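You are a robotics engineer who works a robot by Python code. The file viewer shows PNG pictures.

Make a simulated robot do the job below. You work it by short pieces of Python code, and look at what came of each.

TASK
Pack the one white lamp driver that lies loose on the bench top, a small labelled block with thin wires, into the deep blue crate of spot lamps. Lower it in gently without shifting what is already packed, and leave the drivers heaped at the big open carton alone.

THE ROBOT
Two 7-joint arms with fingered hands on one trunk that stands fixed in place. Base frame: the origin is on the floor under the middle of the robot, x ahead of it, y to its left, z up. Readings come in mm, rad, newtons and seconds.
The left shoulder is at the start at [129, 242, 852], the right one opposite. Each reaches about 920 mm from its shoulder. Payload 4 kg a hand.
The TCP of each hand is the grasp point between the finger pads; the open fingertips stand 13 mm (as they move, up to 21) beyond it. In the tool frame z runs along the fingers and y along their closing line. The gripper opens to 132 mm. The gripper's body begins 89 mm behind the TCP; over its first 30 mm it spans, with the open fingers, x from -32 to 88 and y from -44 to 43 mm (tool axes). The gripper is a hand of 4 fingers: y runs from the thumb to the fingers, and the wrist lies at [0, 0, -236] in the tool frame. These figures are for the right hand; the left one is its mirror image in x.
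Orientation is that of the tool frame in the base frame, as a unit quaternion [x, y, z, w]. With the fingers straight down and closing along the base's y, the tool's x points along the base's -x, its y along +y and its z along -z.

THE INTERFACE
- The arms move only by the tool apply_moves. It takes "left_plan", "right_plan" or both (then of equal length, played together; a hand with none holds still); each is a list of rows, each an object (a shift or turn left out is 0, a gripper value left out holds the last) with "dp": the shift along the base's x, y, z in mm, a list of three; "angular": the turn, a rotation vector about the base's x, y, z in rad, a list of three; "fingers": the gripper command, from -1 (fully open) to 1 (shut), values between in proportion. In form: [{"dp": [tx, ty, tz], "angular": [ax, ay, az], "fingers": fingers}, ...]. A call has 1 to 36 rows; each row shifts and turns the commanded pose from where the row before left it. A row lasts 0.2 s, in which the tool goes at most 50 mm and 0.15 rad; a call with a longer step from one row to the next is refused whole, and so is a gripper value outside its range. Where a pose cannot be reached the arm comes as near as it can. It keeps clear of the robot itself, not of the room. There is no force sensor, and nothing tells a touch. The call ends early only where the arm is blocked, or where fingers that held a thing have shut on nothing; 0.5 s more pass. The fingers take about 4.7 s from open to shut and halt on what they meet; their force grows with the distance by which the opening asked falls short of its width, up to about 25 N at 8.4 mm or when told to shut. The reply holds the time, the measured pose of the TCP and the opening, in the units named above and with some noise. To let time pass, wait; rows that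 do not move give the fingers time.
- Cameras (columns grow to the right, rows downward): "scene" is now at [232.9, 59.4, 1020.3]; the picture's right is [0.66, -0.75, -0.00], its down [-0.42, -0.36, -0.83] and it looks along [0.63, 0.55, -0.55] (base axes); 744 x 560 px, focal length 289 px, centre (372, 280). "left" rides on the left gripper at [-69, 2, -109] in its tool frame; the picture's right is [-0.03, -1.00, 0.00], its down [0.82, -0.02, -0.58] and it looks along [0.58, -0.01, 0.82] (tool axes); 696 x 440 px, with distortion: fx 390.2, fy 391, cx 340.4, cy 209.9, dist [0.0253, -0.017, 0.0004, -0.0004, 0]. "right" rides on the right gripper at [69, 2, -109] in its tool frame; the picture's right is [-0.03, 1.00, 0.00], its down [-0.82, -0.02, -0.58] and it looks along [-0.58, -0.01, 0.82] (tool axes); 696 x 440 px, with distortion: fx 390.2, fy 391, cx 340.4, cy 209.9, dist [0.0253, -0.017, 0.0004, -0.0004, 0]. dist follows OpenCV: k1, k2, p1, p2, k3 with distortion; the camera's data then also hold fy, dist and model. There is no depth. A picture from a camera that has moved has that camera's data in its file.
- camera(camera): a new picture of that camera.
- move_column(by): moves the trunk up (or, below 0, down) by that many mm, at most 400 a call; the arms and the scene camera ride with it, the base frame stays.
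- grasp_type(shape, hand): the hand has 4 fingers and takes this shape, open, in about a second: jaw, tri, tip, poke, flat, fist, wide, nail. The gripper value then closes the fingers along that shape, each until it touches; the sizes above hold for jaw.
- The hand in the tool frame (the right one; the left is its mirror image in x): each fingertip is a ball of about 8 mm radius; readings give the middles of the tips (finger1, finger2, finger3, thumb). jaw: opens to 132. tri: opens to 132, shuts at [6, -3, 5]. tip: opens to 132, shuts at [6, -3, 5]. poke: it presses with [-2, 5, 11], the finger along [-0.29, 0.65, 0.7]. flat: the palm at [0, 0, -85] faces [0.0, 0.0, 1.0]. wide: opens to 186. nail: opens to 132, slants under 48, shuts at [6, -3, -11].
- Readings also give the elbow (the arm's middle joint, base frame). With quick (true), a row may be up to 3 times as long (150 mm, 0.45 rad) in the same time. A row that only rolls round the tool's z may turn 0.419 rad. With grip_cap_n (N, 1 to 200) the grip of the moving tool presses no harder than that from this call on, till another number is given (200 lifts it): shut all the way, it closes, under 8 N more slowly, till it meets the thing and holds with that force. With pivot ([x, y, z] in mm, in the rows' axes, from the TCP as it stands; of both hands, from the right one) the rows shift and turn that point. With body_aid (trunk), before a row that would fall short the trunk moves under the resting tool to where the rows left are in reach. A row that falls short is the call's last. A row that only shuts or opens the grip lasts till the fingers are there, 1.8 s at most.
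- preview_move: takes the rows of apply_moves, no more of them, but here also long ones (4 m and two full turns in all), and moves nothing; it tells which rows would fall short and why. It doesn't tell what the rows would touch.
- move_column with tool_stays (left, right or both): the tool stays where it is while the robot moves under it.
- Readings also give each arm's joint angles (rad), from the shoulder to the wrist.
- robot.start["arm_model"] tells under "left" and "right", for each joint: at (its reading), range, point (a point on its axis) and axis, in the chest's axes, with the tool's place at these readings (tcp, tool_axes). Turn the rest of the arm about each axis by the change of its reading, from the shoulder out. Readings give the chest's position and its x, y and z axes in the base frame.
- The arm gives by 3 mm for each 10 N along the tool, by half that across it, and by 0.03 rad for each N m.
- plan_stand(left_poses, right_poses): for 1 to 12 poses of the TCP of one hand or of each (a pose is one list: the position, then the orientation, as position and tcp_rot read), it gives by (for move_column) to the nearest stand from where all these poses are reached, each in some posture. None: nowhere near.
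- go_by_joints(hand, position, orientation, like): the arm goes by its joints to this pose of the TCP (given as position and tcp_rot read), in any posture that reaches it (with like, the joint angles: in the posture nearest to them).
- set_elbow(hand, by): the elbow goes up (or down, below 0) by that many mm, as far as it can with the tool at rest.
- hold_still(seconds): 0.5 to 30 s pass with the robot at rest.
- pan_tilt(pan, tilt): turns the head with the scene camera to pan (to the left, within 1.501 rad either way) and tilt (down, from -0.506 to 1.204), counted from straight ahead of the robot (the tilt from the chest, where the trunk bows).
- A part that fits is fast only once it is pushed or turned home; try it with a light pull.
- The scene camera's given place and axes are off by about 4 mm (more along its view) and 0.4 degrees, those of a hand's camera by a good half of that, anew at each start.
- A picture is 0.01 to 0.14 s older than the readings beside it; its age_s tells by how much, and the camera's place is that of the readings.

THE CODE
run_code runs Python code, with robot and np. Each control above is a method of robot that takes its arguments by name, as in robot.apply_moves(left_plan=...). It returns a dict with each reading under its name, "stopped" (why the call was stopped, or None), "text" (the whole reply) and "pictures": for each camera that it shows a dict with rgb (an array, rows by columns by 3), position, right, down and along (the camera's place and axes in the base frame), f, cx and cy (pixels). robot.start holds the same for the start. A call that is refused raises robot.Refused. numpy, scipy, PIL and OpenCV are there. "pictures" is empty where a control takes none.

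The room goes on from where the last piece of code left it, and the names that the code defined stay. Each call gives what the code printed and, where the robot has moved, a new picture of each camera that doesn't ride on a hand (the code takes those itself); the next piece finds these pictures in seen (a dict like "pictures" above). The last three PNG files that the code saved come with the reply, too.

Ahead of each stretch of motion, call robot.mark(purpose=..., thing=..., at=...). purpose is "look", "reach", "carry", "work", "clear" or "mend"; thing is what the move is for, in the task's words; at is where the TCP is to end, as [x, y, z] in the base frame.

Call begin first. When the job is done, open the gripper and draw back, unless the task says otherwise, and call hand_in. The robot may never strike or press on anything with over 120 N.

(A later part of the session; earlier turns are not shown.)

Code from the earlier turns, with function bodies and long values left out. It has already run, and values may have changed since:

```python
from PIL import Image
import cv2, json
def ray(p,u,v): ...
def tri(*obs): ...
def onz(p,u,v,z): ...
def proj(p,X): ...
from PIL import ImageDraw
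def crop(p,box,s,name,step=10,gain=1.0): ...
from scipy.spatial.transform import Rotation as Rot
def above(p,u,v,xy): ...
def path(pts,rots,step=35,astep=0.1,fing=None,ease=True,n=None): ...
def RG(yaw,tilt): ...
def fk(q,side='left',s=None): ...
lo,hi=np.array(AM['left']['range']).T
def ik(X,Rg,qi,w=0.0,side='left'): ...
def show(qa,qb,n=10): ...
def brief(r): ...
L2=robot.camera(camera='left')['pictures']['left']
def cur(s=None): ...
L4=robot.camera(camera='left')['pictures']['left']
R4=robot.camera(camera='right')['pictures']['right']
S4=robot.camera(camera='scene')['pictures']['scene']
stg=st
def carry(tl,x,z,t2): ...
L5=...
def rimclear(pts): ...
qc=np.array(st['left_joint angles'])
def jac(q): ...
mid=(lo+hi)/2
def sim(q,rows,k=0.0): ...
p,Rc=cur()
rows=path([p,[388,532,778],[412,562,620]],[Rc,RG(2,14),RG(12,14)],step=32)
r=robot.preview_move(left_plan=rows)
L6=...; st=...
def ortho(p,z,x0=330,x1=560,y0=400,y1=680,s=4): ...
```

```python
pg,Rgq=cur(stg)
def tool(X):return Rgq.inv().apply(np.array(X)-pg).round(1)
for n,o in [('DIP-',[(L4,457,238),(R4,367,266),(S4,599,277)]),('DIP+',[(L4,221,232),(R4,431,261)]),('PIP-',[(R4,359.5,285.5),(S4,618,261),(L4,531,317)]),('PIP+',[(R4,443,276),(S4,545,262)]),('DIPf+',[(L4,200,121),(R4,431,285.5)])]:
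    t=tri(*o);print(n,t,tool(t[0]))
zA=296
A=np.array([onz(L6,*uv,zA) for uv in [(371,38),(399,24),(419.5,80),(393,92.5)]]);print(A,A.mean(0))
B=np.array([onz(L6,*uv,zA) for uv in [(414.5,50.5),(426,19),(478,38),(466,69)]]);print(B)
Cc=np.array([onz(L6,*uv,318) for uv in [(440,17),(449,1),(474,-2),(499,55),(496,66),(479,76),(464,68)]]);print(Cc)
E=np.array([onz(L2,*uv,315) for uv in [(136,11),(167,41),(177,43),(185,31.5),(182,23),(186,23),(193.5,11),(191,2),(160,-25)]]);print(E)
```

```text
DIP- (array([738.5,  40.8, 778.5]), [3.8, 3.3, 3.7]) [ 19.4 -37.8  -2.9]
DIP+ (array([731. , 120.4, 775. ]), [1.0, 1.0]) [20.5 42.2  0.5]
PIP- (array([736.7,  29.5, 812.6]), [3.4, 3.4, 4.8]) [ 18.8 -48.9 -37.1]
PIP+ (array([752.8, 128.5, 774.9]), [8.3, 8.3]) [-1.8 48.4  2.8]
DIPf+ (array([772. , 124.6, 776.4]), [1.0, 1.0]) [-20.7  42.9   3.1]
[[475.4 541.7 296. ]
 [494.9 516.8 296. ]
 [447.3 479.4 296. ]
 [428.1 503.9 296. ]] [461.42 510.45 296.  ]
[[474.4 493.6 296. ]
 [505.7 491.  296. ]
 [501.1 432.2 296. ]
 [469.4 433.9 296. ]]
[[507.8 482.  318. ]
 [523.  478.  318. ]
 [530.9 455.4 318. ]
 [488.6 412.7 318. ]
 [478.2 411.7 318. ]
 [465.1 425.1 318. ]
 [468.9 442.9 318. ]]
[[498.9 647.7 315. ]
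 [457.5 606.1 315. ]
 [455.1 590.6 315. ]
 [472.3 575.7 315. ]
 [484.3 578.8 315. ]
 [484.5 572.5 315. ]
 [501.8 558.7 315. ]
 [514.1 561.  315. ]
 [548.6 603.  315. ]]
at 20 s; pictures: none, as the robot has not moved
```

```python
def ontoolx(p,u,v,x):
    o,d=ray(p,u,v);o=Rgq.inv().apply(o-pg);d=Rgq.inv().apply(d);return (o+d*(x-o[0])/d[0]).round(1)
print(ontoolx(L4,457,238,9),ontoolx(R4,367,266,27),ontoolx(S4,599,277,27),ontoolx(L4,221,232,9),ontoolx(R4,431,261,27),ontoolx(L4,200,121,-27),ontoolx(L4,463,135,-27))
print(ontoolx(R4,359.5,285.5,28),ontoolx(S4,618,261,28),ontoolx(L4,97,183,-28))
def dpoly(X,poly,ztop):
    c=poly[:,:2].astype(np.float32)
    d=np.array([-cv2.pointPolygonTest(c,(float(x[0]),float(x[1])),True) for x in X]);h=X[:,2]-ztop
    return np.where((d<0)&(h<0),np.maximum(d,h),np.hypot(np.maximum(d,0),np.maximum(h,0)))
def dcyl(X,c,r,ztop):
    d=np.linalg.norm(X[:,:2]-c,axis=1)-r;h=X[:,2]-ztop
    return np.where((d<0)&(h<0),np.maximum(d,h),np.hypot(np.maximum(d,0),np.maximum(h,0)))
def dly(X):
    d=np.hypot(X[:,0]-428,X[:,2]-302)-27.5;h=568-X[:,1]
    return np.where((d<0)&(h<0),np.maximum(d,h),np.hypot(np.maximum(d,0),np.maximum(h,0)))
sp=[]
for sx in (-18,18):
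    for sy in (-1,1):
        for t in np.linspace(0,1,3):sp.append([sx,sy*(28+20*t),5.5-14*t,8+2*t])
        for t in (.5,1):sp.append([sx,sy*(48+9*t),-8.5-35*t,11.5])
sp=np.array(sp)
body=np.array([[x,y,-17.5,0] for x,y in [(-31,17),(-31,-17),(31,17),(31,-17),(-41,11),(-41,-11),(-41,0),(41,11),(41,-11)]])
def clear(x,y,h,z=314):
    X=np.r_[RG(h,5.5).apply(sp[:,:3]),Rot.from_euler('z',h,degrees=True).apply(body[:,:3])]+[x,y,z];r=np.r_[sp[:,3],body[:,3]]
    return np.array([(d-r).min() for d in (dpoly(X,Cc,318),dpoly(X,E,316),dcyl(X,[416,461],28,348),dcyl(X,[371,501],28,348),dly(X))])
res=[]
for x in range(452,480,3):
    for y in range(500,530,3):
        m=cv2.pointPolygonTest(A[:,:2].astype(np.float32),(float(x),float(y)),True)
        if m<11:continue
        for h in range(-60,91,5):
            c=clear(x,y,h);res.append((round(c.min(),1),x,y,h,round(m,1),c.round()))
res.sort(key=lambda a:-a[0])
for a in res[:25]:print(a)
```

```text
[  9.  -36.8 -14.5] [ 27.  -37.2  -7.3] [ 27.  -33.6  -9.8] [  9.   37.9 -13.9] [27.  39.7 -7.5] [-27.   38.5 -11.7] [-27.  -30.7 -16.7]
[ 28.  -47.4 -42.9] [ 28.  -44.3 -43.1] [-28.   48.3 -45.4]
(np.float64(5.1), 476, 521, 85, 12.3, array([ 9.,  5.,  5.,  8., 14.]))
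(np.float64(4.8), 473, 521, 85, 14.7, array([ 9.,  7.,  5.,  6., 12.]))
(np.float64(4.8), 473, 524, 85, 12.3, array([12.,  5.,  8.,  6., 11.]))
(np.float64(4.4), 473, 521, 80, 14.7, array([ 4.,  6., 10.,  5., 12.]))
(np.float64(4.3), 476, 521, 80, 12.3, array([ 5.,  4., 10.,  8., 12.]))
(np.float64(3.8), 473, 524, 80, 12.3, array([ 7.,  4., 13.,  6.,  9.]))
(np.float64(3.3), 473, 524, 90, 12.3, array([15.,  6.,  3.,  7.,  8.]))
(np.float64(3.1), 473, 524, 75, 12.3, array([ 3.,  3., 16.,  7.,  5.]))
(np.float64(3.0), 470, 521, 85, 12.8, array([8., 9., 5., 3., 9.]))
(np.float64(2.6), 470, 521, 80, 12.8, array([ 4.,  8., 10.,  3., 12.]))
(np.float64(2.3), 476, 518, 80, 12.6, array([ 2.,  7.,  7.,  7., 15.]))
(np.float64(2.2), 476, 518, 85, 12.6, array([ 6.,  8.,  2.,  8., 16.]))
(np.float64(1.8), 473, 518, 85, 14.5, array([ 6., 10.,  2.,  6., 13.]))
(np.float64(1.7), 470, 518, 85, 15.1, array([ 5., 11.,  2.,  3., 11.]))
(np.float64(1.6), 473, 518, 80, 14.5, array([ 2.,  9.,  7.,  5., 15.]))
(np.float64(1.0), 476, 521, 75, 12.3, array([ 1.,  4., 15.,  8.,  8.]))
(np.float64(0.8), 470, 518, 80, 15.1, array([ 1., 10.,  7.,  2., 14.]))
(np.float64(0.8), 476, 521, 90, 12.3, array([13.,  7.,  1., 10., 12.]))
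(np.float64(0.7), 473, 524, 35, 12.3, array([ 1.,  3., 15., 35.,  1.]))
(np.float64(0.6), 473, 524, 30, 12.3, array([ 2.,  1., 15., 34.,  1.]))
(np.float64(0.5), 467, 518, 85, 13.3, array([ 4., 13.,  2.,  0.,  9.]))
(np.float64(0.3), 473, 521, 75, 14.7, array([ 0.,  5., 14.,  6.,  8.]))
(np.float64(0.3), 473, 521, 90, 14.7, array([12.,  9.,  0.,  7.,  9.]))
(np.float64(0.1), 470, 521, 90, 12.8, array([12., 10.,  0.,  4.,  7.]))
(np.float64(-0.2), 467, 518, 80, 13.3, array([ 0., 12.,  7., -0., 11.]))
at 20 s; pictures: none, as the robot has not moved
```

```python
sp=[]
for sx in (-18,18):
    for sy in (-1,1):
        for t in np.linspace(0,1,4):sp.append([sx,sy*(28+15*t),5.5-16*t,8+2*t])
        for t in (.5,1):sp.append([sx,sy*(43+9*t),-10.5-33*t,11.5])
sp=np.array(sp)
res=[]
for x in range(458,480,2):
    for y in range(506,528,2):
        m=cv2.pointPolygonTest(A[:,:2].astype(np.float32),(float(x),float(y)),True)
        if m<12:continue
        for h in range(-20,61,5):
            c=clear(x,y,h,315);res.append((round(c.min(),1),x,y,h,round(m,1),c.round()))
res.sort(key=lambda a:-a[0])
for a in res[:15]:print(a)
p,Rc=cur()
rows=path([p,[455,532,510],[468,521,400]],[Rc,RG(28,10),RG(35,7)],step=30)
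rows2=path([[468,521,400],[470,520,315]],[RG(35,7),RG(35,5.5)],step=15)
print(robot.preview_move(left_plan=rows+rows2)['text'])
for q in sim(st['left_joint angles'],rows+rows2,0.008)[1::2]:print(q,fk(q)[0].round(),fk(q)[2][3].round(),fk(q)[2][5].round(),rimclear(fk(q)[2]))
```

```text
(np.float64(4.6), 470, 522, 30, 12.0, array([ 5.,  5., 11., 31.,  6.]))
(np.float64(4.5), 472, 522, 30, 13.3, array([ 4.,  5., 12., 33.,  7.]))
(np.float64(4.4), 472, 520, 35, 14.8, array([ 4.,  7., 11., 33.,  4.]))
(np.float64(4.3), 474, 522, 30, 13.2, array([ 5.,  4., 14., 35.,  7.]))
(np.float64(4.2), 472, 522, 35, 13.3, array([ 6.,  5., 12., 33.,  4.]))
(np.float64(4.2), 474, 522, 35, 13.2, array([ 4.,  4., 14., 35.,  6.]))
(np.float64(3.6), 470, 518, 35, 15.1, array([ 4.,  9.,  8., 31.,  4.]))
(np.float64(3.6), 476, 520, 30, 12.9, array([ 4.,  5., 14., 36.,  9.]))
(np.float64(3.5), 468, 520, 30, 12.3, array([ 4.,  8.,  8., 29.,  4.]))
(np.float64(3.2), 474, 520, 30, 14.5, array([ 3.,  6., 12., 35.,  9.]))
(np.float64(3.1), 466, 518, 15, 12.6, array([ 3.,  6.,  3., 27.,  3.]))
(np.float64(3.1), 470, 520, 30, 13.6, array([ 3.,  7., 10., 31.,  6.]))
(np.float64(3.1), 472, 518, 35, 15.1, array([ 3.,  9., 10., 32.,  5.]))
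(np.float64(3.1), 474, 520, 35, 14.5, array([ 3.,  6., 13., 35.,  6.]))
(np.float64(3.0), 466, 518, 30, 12.6, array([ 3., 11.,  6., 26.,  3.]))
every row is in reach
left fingertips at the last pose, as now bent (base frame): [[473.0, 549.0, 312.0], [443.0, 529.0, 309.0], [468.0, 494.0, 309.0], [497.0, 514.0, 313.0]]
[ 1.94  1.87 -1.61  2.13 -1.73  1.28 -1.  ] [426. 550. 593.] [ 53. 589. 858.] [375. 535. 824.] [np.float64(117.0), np.float64(164.0)]
[ 1.84  1.75 -1.66  2.08 -1.81  1.19 -0.78] [445. 538. 546.] [ 94. 595. 857.] [402. 520. 778.] [np.float64(117.0), np.float64(130.0)]
[ 1.73  1.64 -1.7   2.   -1.88  1.1  -0.6 ] [457. 529. 491.] [132. 597. 849.] [423. 510. 724.] [np.float64(114.0), np.float64(114.0)]
[ 1.63  1.54 -1.73  1.91 -1.92  1.   -0.5 ] [464. 523. 440.] [165. 595. 834.] [436. 505. 674.] [np.float64(107.0), np.float64(109.0)]
[ 1.55  1.47 -1.73  1.84 -1.94  0.94 -0.45] [466. 521. 403.] [184. 591. 821.] [442. 504. 638.] [np.float64(101.0), np.float64(108.0)]
[ 1.5   1.44 -1.71  1.8  -1.94  0.91 -0.44] [467. 521. 386.] [192. 589. 813.] [443. 505. 621.] [np.float64(97.0), np.float64(109.0)]
[ 1.43  1.4  -1.69  1.74 -1.95  0.86 -0.44] [467. 520. 361.] [203. 585. 801.] [446. 505. 596.] [np.float64(91.0), np.float64(109.0)]
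[ 1.38  1.35 -1.68  1.67 -1.95  0.82 -0.45] [468. 520. 336.] [213. 580. 788.] [448. 506. 571.] [np.float64(84.0), np.float64(110.0)]
[ 1.33  1.31 -1.66  1.62 -1.95  0.79 -0.46] [468. 520. 318.] [219. 576. 777.] [449. 507. 554.] [np.float64(78.0), np.float64(111.0)]
at 20 s; pictures: scene
```

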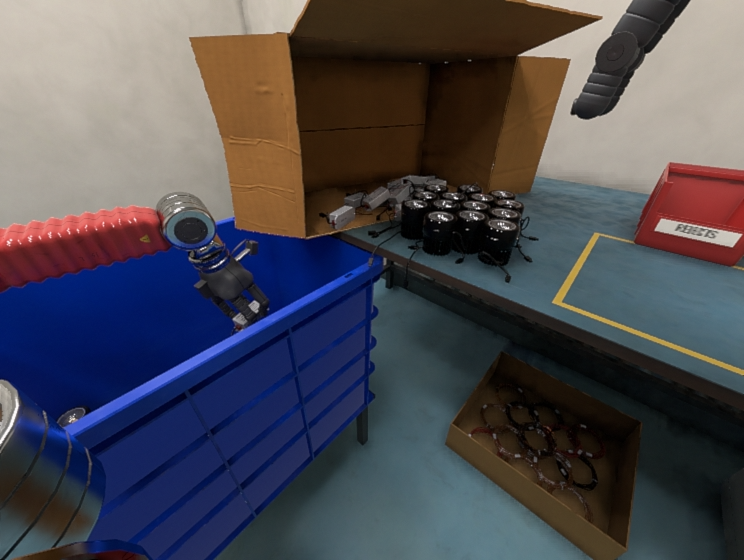

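```python
p,Rc=cur()
rows=path([p,[462,520,510],[480,502,400]],[Rc,RG(26,11),RG(33,8)],step=28)
r=robot.preview_move(left_plan=rows);print(len(rows),r['text'])
if 'every row' in r['text']:
    robot.mark(purpose='carry',thing='white lamp driver',at=[471,520,314])
    st=robot.apply_moves(left_plan=rows);brief(st)
    L7=robot.camera(camera='left')['pictures']['left']
    crop(L7,(0,0,696,440),2,'a.png',step=50,gain=1.3)
    print(rimclear(fk(st['left_joint angles'])[2]))
    ortho(L7,296).save('b.png')
```

```text
11 every row is in reach
left fingertips at the last pose, as now bent (base frame): [[484.0, 531.0, 398.0], [454.0, 512.0, 393.0], [477.0, 476.0, 393.0], [507.0, 495.0, 398.0]]
None
t 22.8
left_position [479.8, 502.9, 400.8]
left_tcp_rot [-0.283, 0.956, 0.02, 0.07]
left_gripper_width 28.0
left_fingertips [[-17.6, 21.9, 5.5], [18.0, 21.9, 5.5], [18.6, -20.8, 5.0], [-18.2, -20.7, 4.9]]
left_joint angles [1.765, 1.433, -1.951, 1.861, -1.974, 0.923, -0.394]
left_elbow [200.4, 591.4, 824.8]
right_position [471.0, 14.4, 1021.5]
chest position [112.2, -1.3, 859.2]
[np.float64(101.0), np.float64(87.0)]
at 23 s; pictures: scene, a.png, b.png
```

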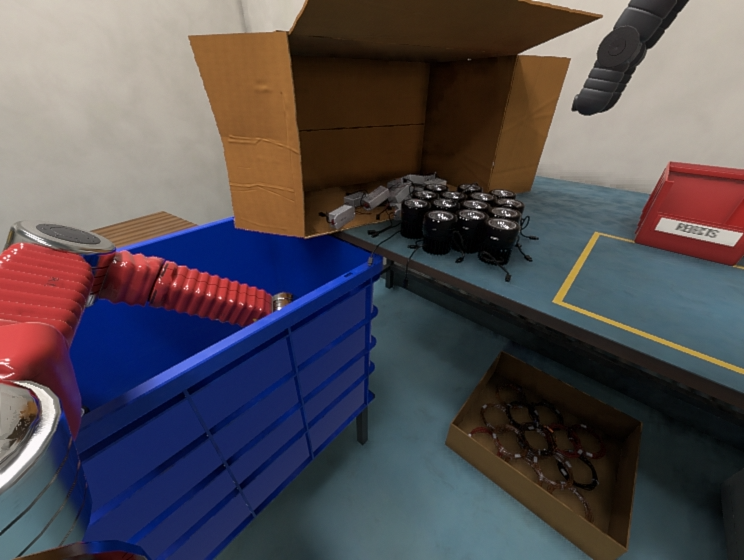

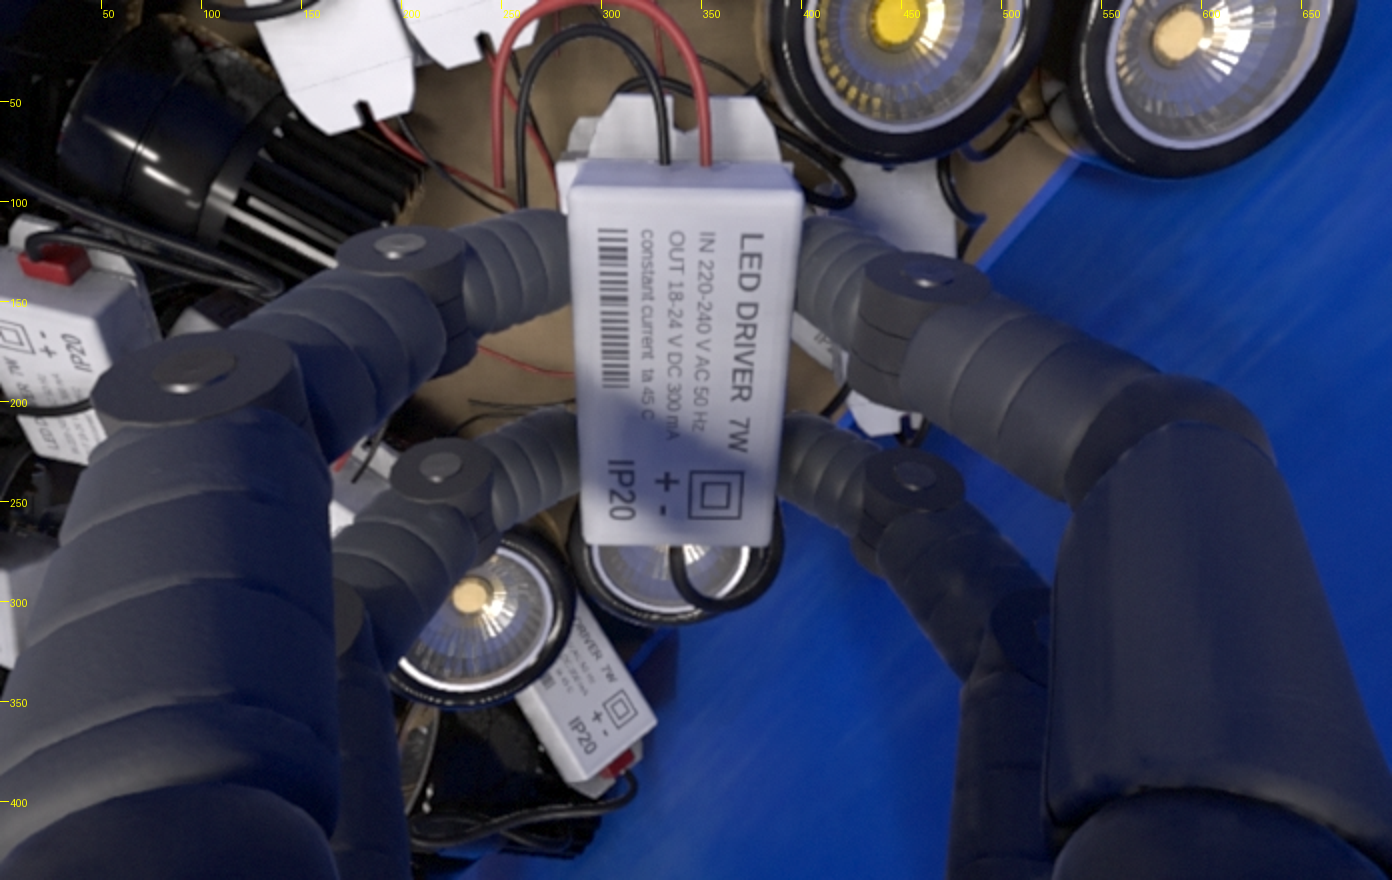

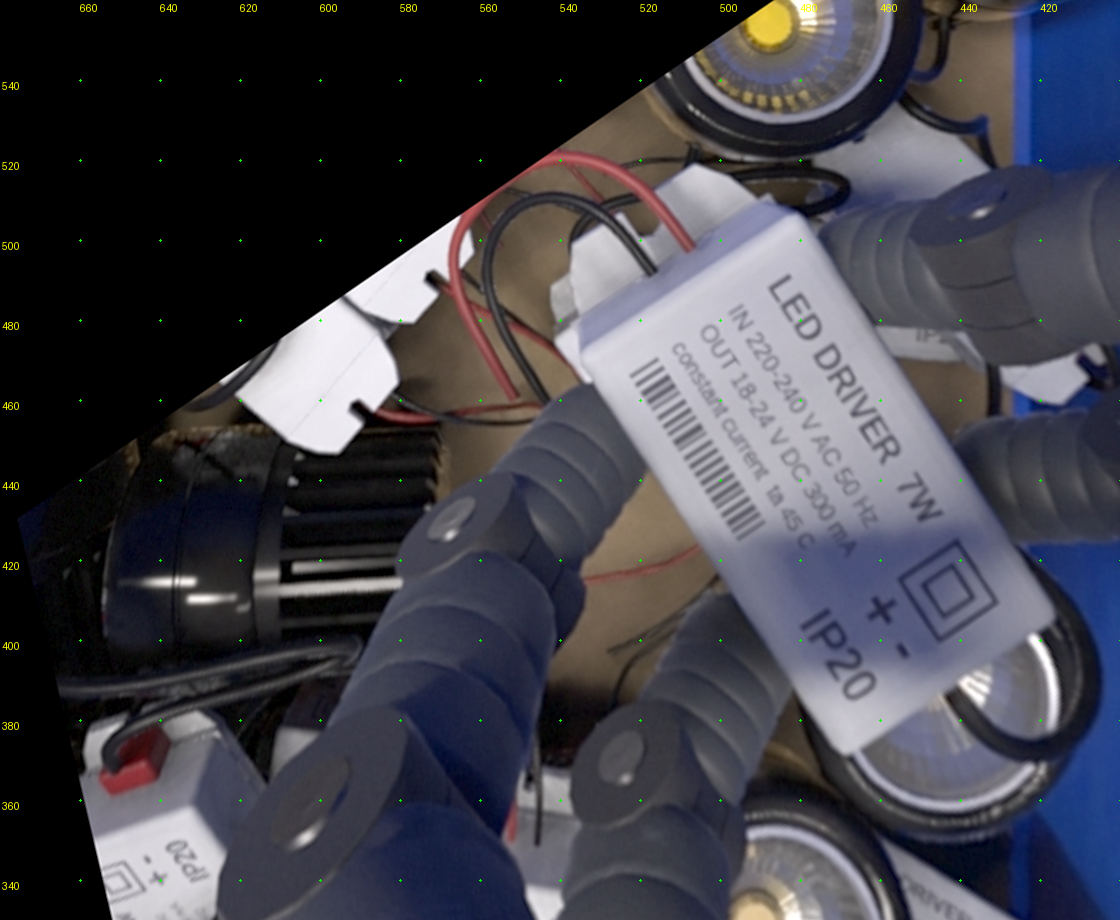

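```python
print('D notch',tri((L6,351,9.5),(L2,187,14.8),(L7,241,17)))
print('E notch',tri((L2,178.5,35.5),(L5,267,44.5),(L7,180.5,51)))
print('E corner',tri((L2,185,31.5),(L5,274,39.5),(L6,338.5,34),(L7,206,53)))
print('E corner2',tri((L2,177,43),(L7,167,67)))
print('C corner',tri((L6,479,76),(L5,377.5,37.3),(L7,435,218)))
print('U1 led',tri((L2,234,102.5),(L7,235,297)))
def fitcirc(p,uvs,z):
    X=np.array([onz(p,*uv,z)[:2] for uv in uvs]);s=np.linalg.lstsq(np.c_[2*X,np.ones(len(X))],(X**2).sum(1),rcond=None)[0]
    return s[:2].round(1),np.sqrt(s[2]+s[0]**2+s[1]**2).round(1)
for z in [335,345,355]:
    print(z,'U3',fitcirc(L7,[(384,10),(395,55),(443,83),(495,58),(521,5)],z),'U1',fitcirc(L7,[(287,305),(270,340),(235,355),(197,338),(265,268)],z),fitcirc(L2,[(233,83.5),(215.5,100),(221,88),(222,114)],z),'U2',fitcirc(L7,[(283,270),(298,300),(335,312),(372,298)],z),fitcirc(L6,[(438,91),(462.5,118),(455,98),(420,98)],z))
crop(L7,(120,0,320,130),7,'a.png',step=10,gain=1.2)
crop(L7,(360,0,560,240),5,'b.png',step=10,gain=1.4)
```

```text
D notch (array([494.9, 568.7, 317.7]), [0.8, 1.1, 0.4])
E notch (array([465.6, 586.1, 317.5]), [0.7, 0.6, 0.4])
E corner (array([471.3, 575.6, 316.3]), [1.1, 0.4, 1.0, 0.3])
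E corner2 (array([455.3, 588.2, 319.9]), [0.6, 0.6])
C corner (array([465. , 425.3, 317.4]), [0.4, 0.1, 0.4])
U1 led (array([369. , 500.2, 342.7]), [0.1, 0.1])
335 U3 (array([548.8, 493.7]), np.float64(28.6)) U1 (array([353.3, 497.6]), np.float64(35.8)) (array([368.6, 502.6]), np.float64(29.1)) U2 (array([409.8, 460. ]), np.float64(29.2)) (array([414.8, 459.4]), np.float64(27.6))
345 U3 (array([547.3, 495.9]), np.float64(27.0)) U1 (array([362.4, 499.5]), np.float64(33.8)) (array([370.1, 500.1]), np.float64(28.6)) U2 (array([416., 464.]), np.float64(27.7)) (array([415.6, 462.1]), np.float64(26.9))
355 U3 (array([545.8, 498. ]), np.float64(25.4)) U1 (array([371.5, 501.4]), np.float64(31.9)) (array([371.4, 497.5]), np.float64(28.3)) U2 (array([421.9, 468. ]), np.float64(26.0)) (array([416.4, 464.8]), np.float64(26.2))
at 23 s; pictures: a.png, b.png
```

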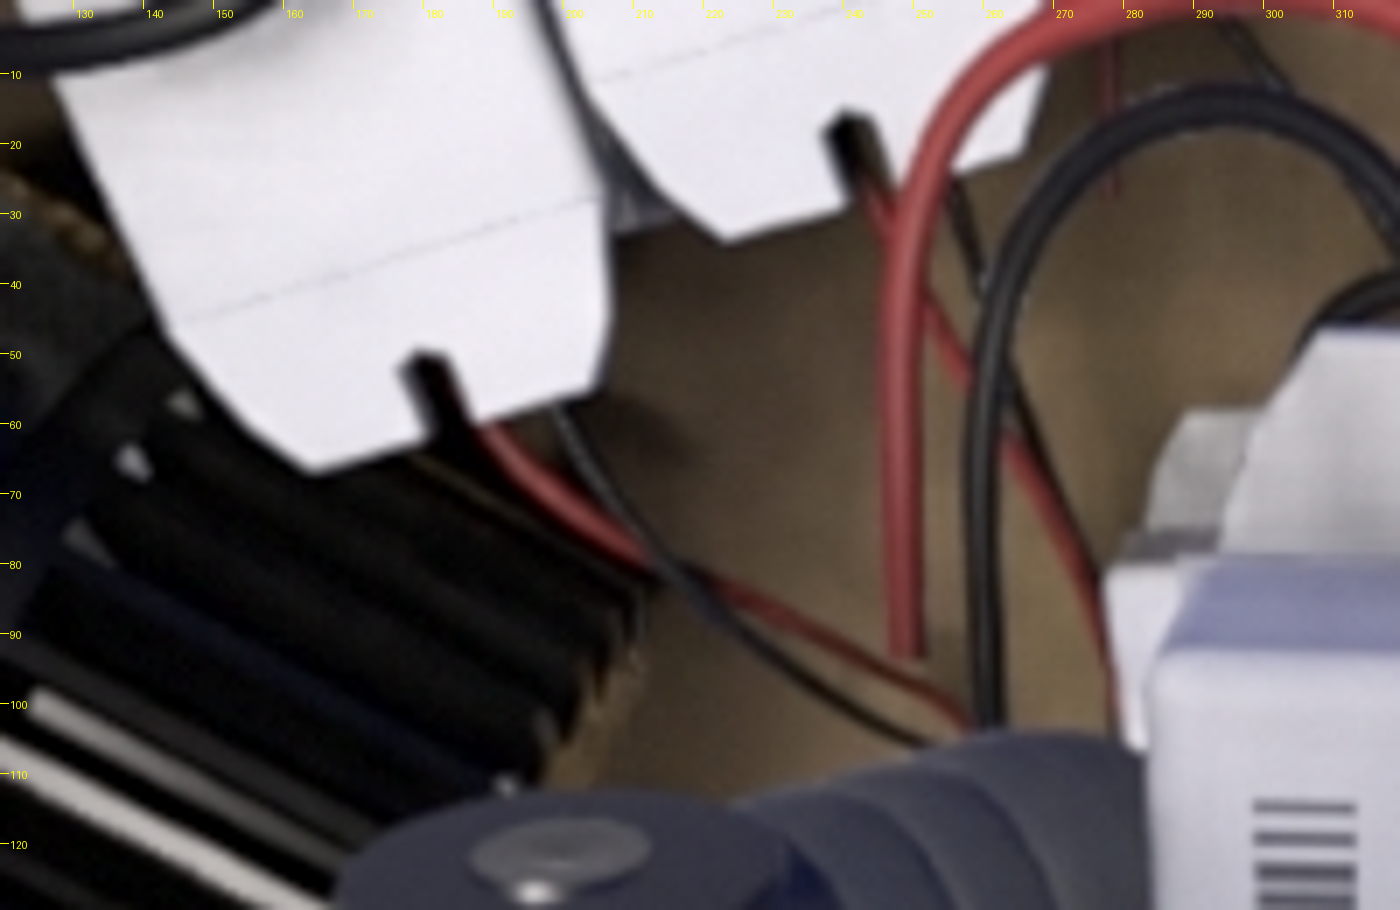

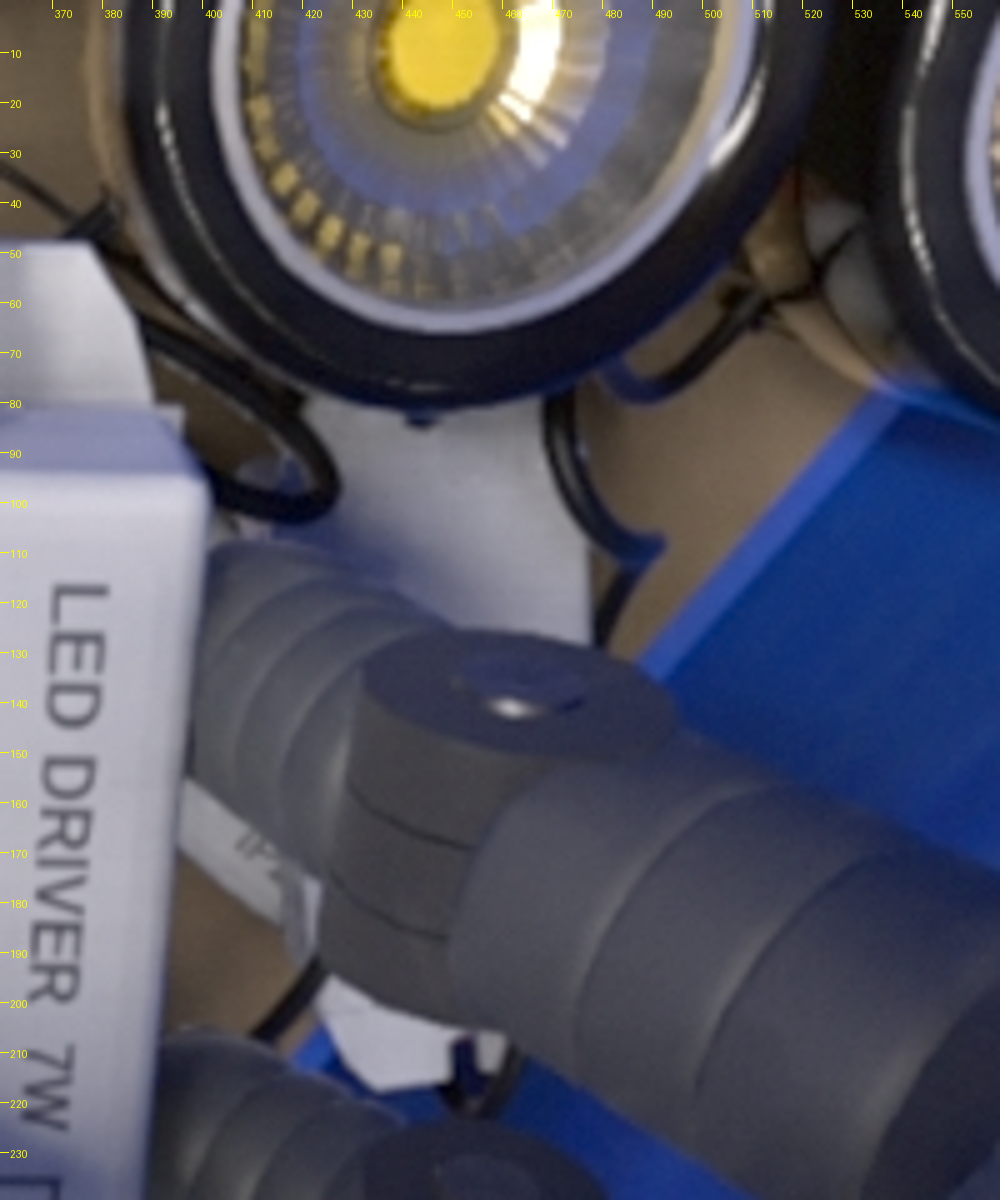

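```python
print('FL',tri((L6,371,38),(L2,210,29.5),(L5,298.3,37),(L7,277,81)))
print('lamp end', [onz(L7,211,86,z) for z in (300,310,320)])
def clear(x,y,h,z=314):
    X=np.r_[RG(h,5.5).apply(sp[:,:3]),Rot.from_euler('z',h,degrees=True).apply(body[:,:3])]+[x,y,z];r=np.r_[sp[:,3],body[:,3]]
    return np.array([(d-r).min() for d in (dpoly(X,Cc,318),dpoly(X,E,318),dcyl(X,[416,463],27.5,350),dcyl(X,[371,500],30,356),dly(X),dcyl(X,[547,496],27.5,350))])
res=[]
for x in range(456,480,2):
    for y in range(504,528,2):
        m=cv2.pointPolygonTest(A[:,:2].astype(np.float32),(float(x),float(y)),True)
        if m<11:continue
        for h in range(-20,61,3):
            c=clear(x,y,h,315);res.append((round(c.min(),1),x,y,h,round(m,1),c.round()))
res.sort(key=lambda a:-a[0])
for a in res[:15]:print(a)
```

```text
FL (array([475.5, 541.8, 296.3]), [0.1, 1.3, 0.6, 0.6])
lamp end [array([453.3, 569.8, 300. ]), array([456.4, 568.1, 310. ]), array([459.5, 566.5, 320. ])]
(np.float64(3.9), 464, 518, 19, 11.4, array([ 4.,  6.,  5., 23.,  4., 17.]))
(np.float64(3.9), 466, 520, 28, 11.1, array([ 4.,  8.,  6., 25.,  4.,  7.]))
(np.float64(3.8), 464, 518, 22, 11.4, array([ 4.,  7.,  5., 22.,  6., 15.]))
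(np.float64(3.8), 464, 518, 25, 11.4, array([ 4.,  8.,  4., 22.,  5., 12.]))
(np.float64(3.8), 466, 520, 22, 11.1, array([ 4.,  5.,  8., 25.,  4., 12.]))
(np.float64(3.8), 466, 520, 25, 11.1, array([ 4.,  6.,  7., 25.,  6., 10.]))
(np.float64(3.3), 468, 520, 31, 12.3, array([ 4.,  8.,  7., 27.,  4.,  3.]))
(np.float64(3.1), 462, 516, 19, 11.7, array([ 4.,  8.,  3., 20.,  6., 20.]))
(np.float64(3.1), 470, 522, 28, 12.0, array([ 4.,  4., 10., 29.,  6.,  3.]))
(np.float64(3.0), 466, 518, 16, 12.6, array([ 3.,  5.,  5., 25.,  3., 17.]))
(np.float64(3.0), 466, 520, 19, 11.1, array([ 4.,  4.,  7., 25.,  3., 14.]))
(np.float64(3.0), 468, 520, 28, 12.3, array([ 3.,  6.,  8., 27.,  6.,  5.]))
(np.float64(3.0), 470, 522, 25, 12.0, array([ 3.,  3., 11., 29.,  4.,  5.]))
(np.float64(2.9), 464, 518, 28, 11.4, array([ 4., 10.,  4., 22.,  3., 10.]))
(np.float64(2.8), 464, 516, 19, 13.0, array([ 3.,  8.,  4., 22.,  6., 18.]))
at 23 s; pictures: none, as the robot has not moved
```

```python
p,Rc=cur()
rows=path([p,[468,516,368],[467,518.5,334]],[Rc,RG(27,6),RG(26,5.5)],step=12,astep=0.04)
r=robot.preview_move(left_plan=rows);print(len(rows),r['text'])
if 'every row' in r['text']:
    robot.mark(purpose='carry',thing='white lamp driver',at=[467,518.5,314])
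    st=robot.apply_moves(left_plan=rows);brief(st)
    L8=robot.camera(camera='left')['pictures']['left']
    crop(L8,(0,0,696,440),2,'a.png',step=50,gain=1.4)
    print(rimclear(fk(st['left_joint angles'])[2]))
    ortho(L8,296).save('b.png')
```

```text
8 every row is in reach
left fingertips at the last pose, as now bent (base frame): [[474.0, 546.0, 330.0], [442.0, 531.0, 327.0], [461.0, 492.0, 327.0], [493.0, 508.0, 330.0]]
None
t 24.9
left_position [466.1, 518.7, 333.7]
left_tcp_rot [-0.226, 0.973, 0.011, 0.046]
left_gripper_width 28.0
left_fingertips [[-17.6, 21.9, 5.5], [18.0, 21.9, 5.5], [18.6, -20.8, 5.0], [-18.2, -20.7, 4.9]]
left_joint angles [1.634, 1.346, -1.99, 1.681, -1.904, 0.75, -0.59]
left_elbow [220.7, 580.6, 802.6]
right_position [470.6, 14.3, 1021.9]
chest position [112.0, -1.3, 859.2]
[np.float64(90.0), np.float64(112.0)]
at 25 s; pictures: scene, a.png, b.png
```

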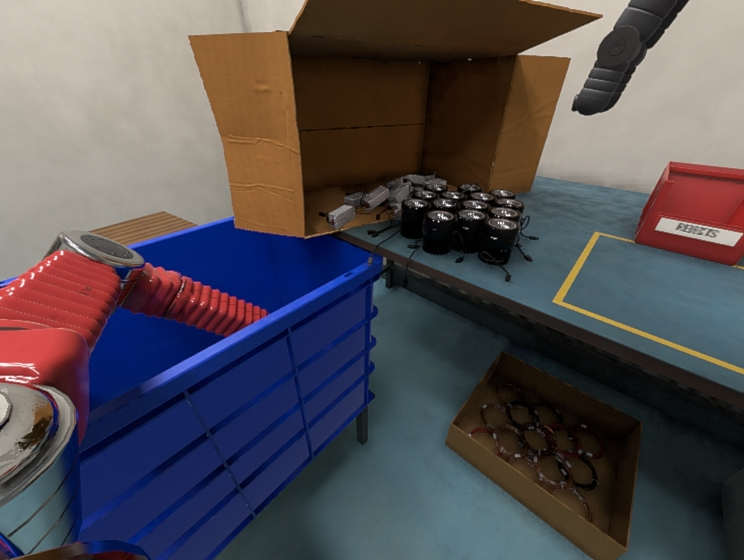

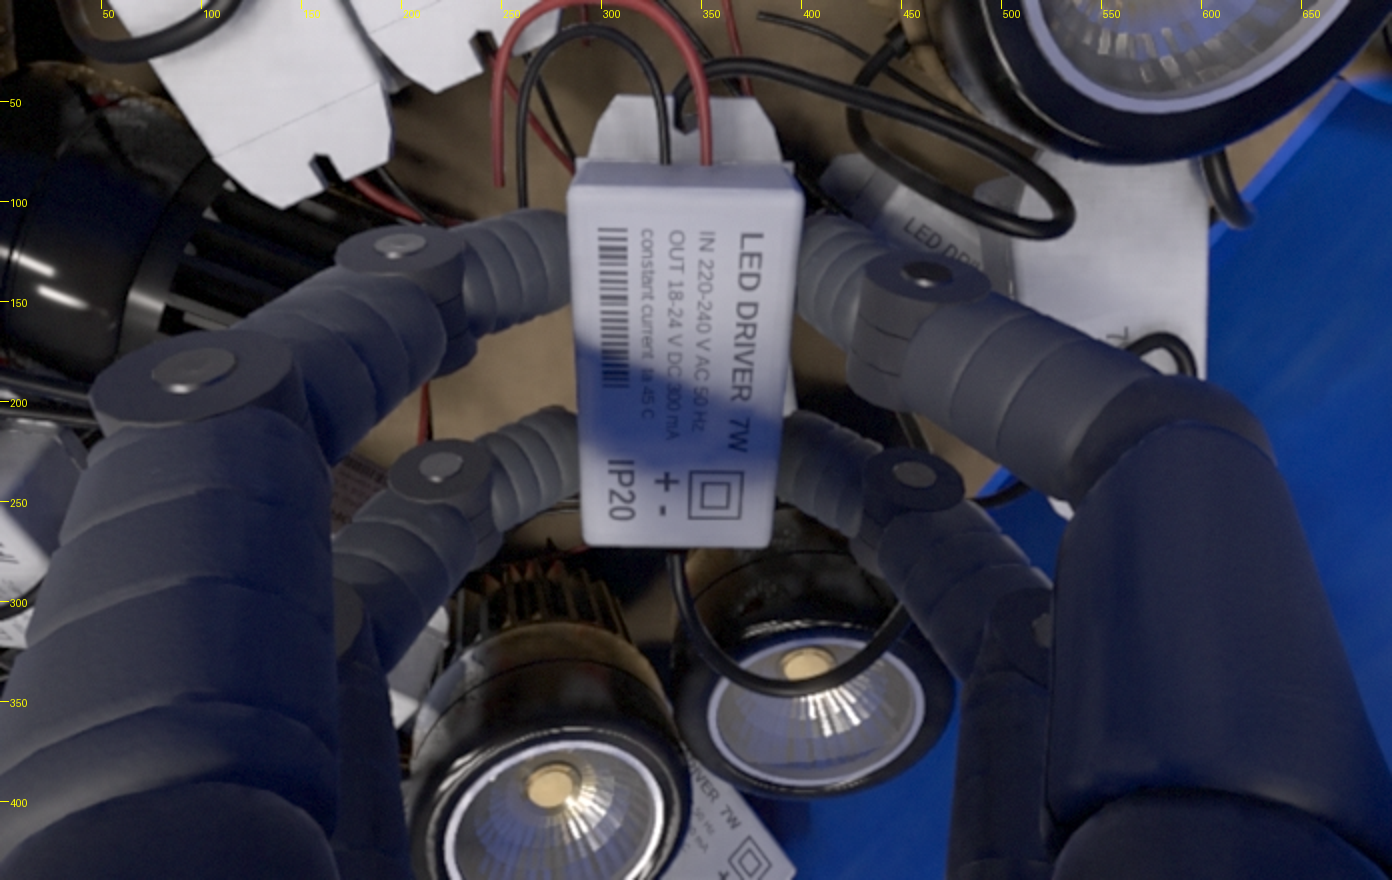

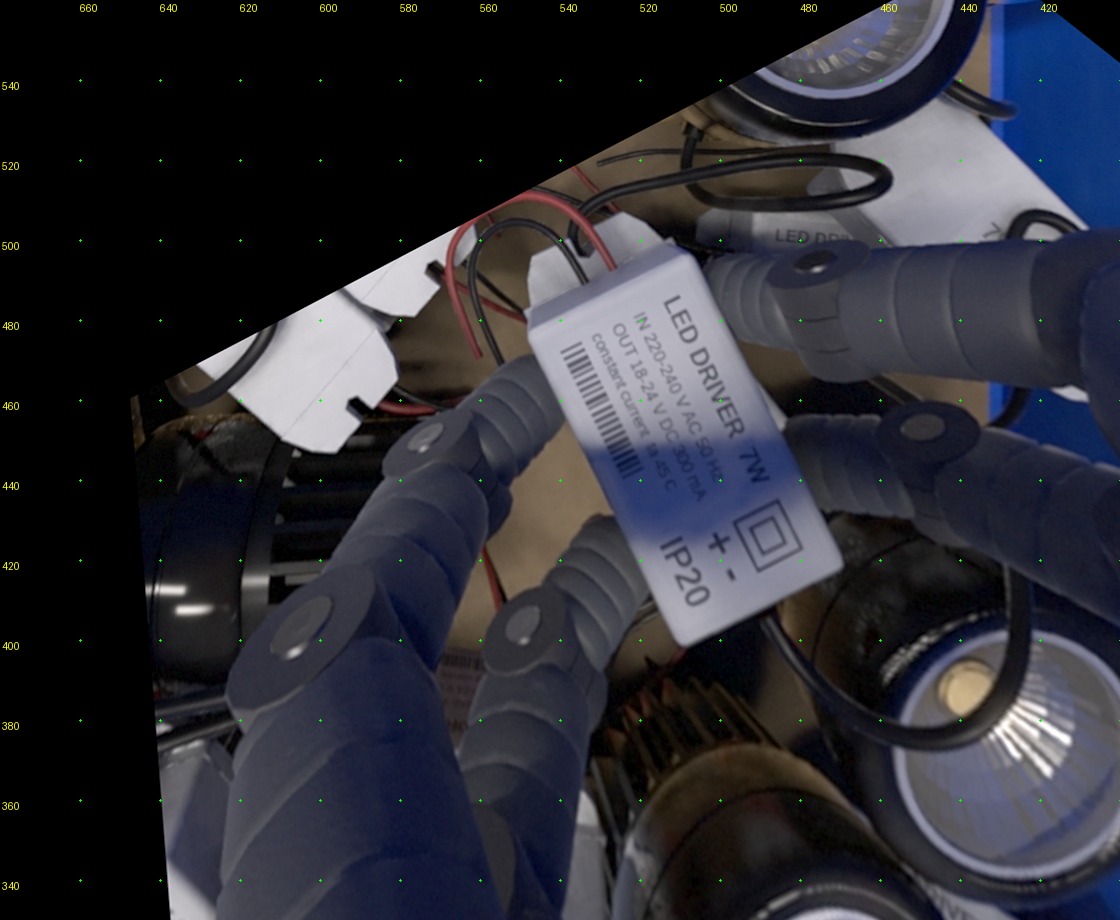

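```python
rows=[{'dp':[0.3,0,-5]},{'dp':[0.3,0,-5.5]},{'dp':[0.2,0,-4.5]},{'dp':[0,0,-3]},{'dp':[0,0,-2]}]
st=robot.apply_moves(left_plan=rows);brief(st)
L9=robot.camera(camera='left')['pictures']['left']
crop(L9,(0,0,696,440),2,'a.png',step=50,gain=1.4)
ortho(L9,317).save('b.png')
```

```text
None
t 27.2
left_position [467.2, 518.6, 312.9]
left_tcp_rot [-0.226, 0.973, 0.011, 0.047]
left_gripper_width 28.0
left_fingertips [[-17.6, 21.9, 5.5], [18.0, 21.9, 5.5], [18.6, -20.8, 5.0], [-18.2, -20.7, 4.9]]
left_joint angles [1.653, 1.297, -2.065, 1.63, -1.897, 0.688, -0.572]
left_elbow [237.2, 577.3, 795.6]
right_position [470.6, 14.4, 1021.8]
chest position [111.8, -0.3, 857.9]
at 27 s; pictures: scene, a.png, b.png
```

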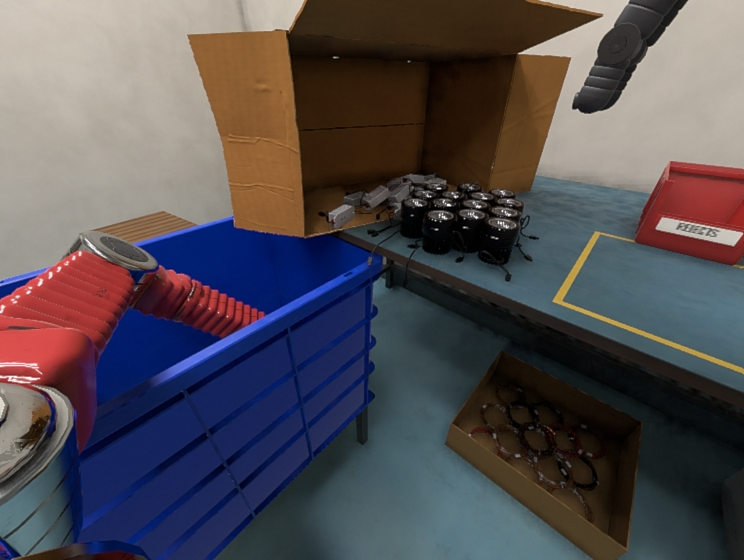

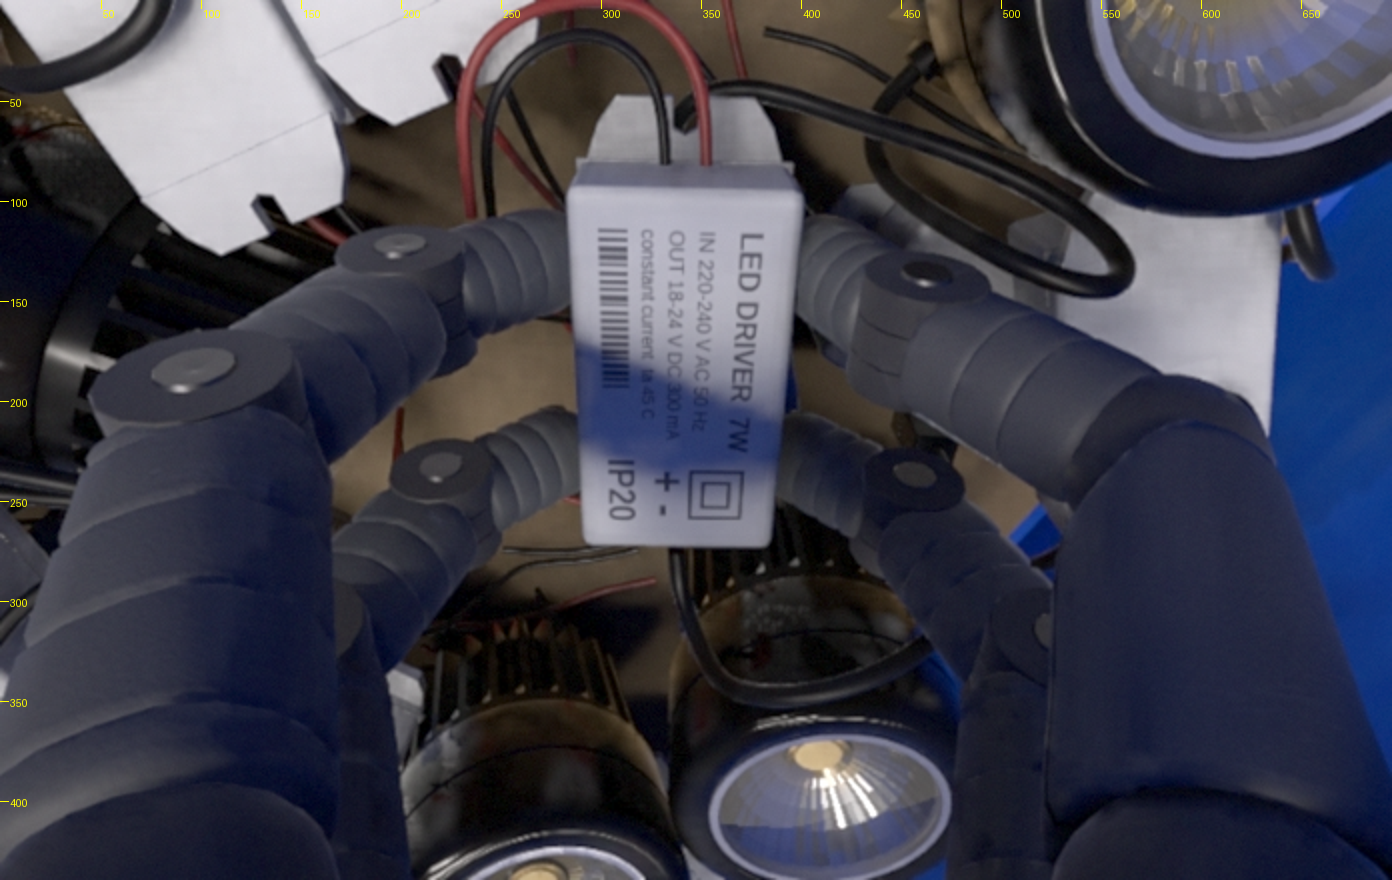

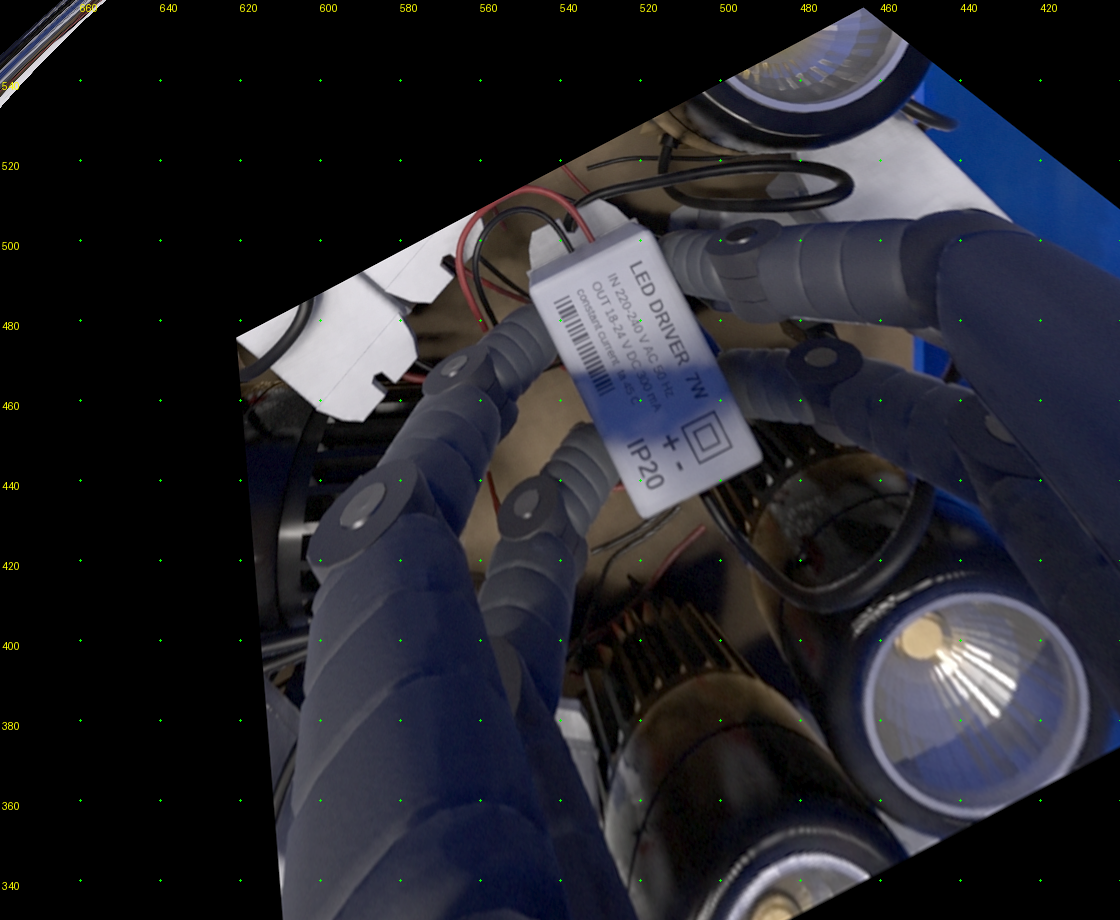

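```python
robot.mark(purpose='clear',thing='white lamp driver',at=[467,519,345])
st=robot.apply_moves(left_plan=[{'fingers':0.37}]);brief(st)
L10=robot.camera(camera='left')['pictures']['left']
crop(L10,(0,0,696,440),2,'a.png',step=50,gain=1.4)
```

```text
None
t 28.6
left_position [467.4, 518.6, 313.3]
left_tcp_rot [-0.226, 0.973, 0.011, 0.047]
left_gripper_width 42.8
left_fingertips [[-18.0, 28.9, 4.3], [18.1, 29.3, 4.5], [17.8, -28.3, 4.2], [-18.1, -29.2, 5.4]]
left_joint angles [1.653, 1.297, -2.065, 1.63, -1.897, 0.689, -0.572]
left_elbow [239.4, 577.8, 794.9]
right_position [470.6, 14.3, 1021.9]
chest position [111.8, -0.3, 857.9]
at 29 s; pictures: scene, a.png
```

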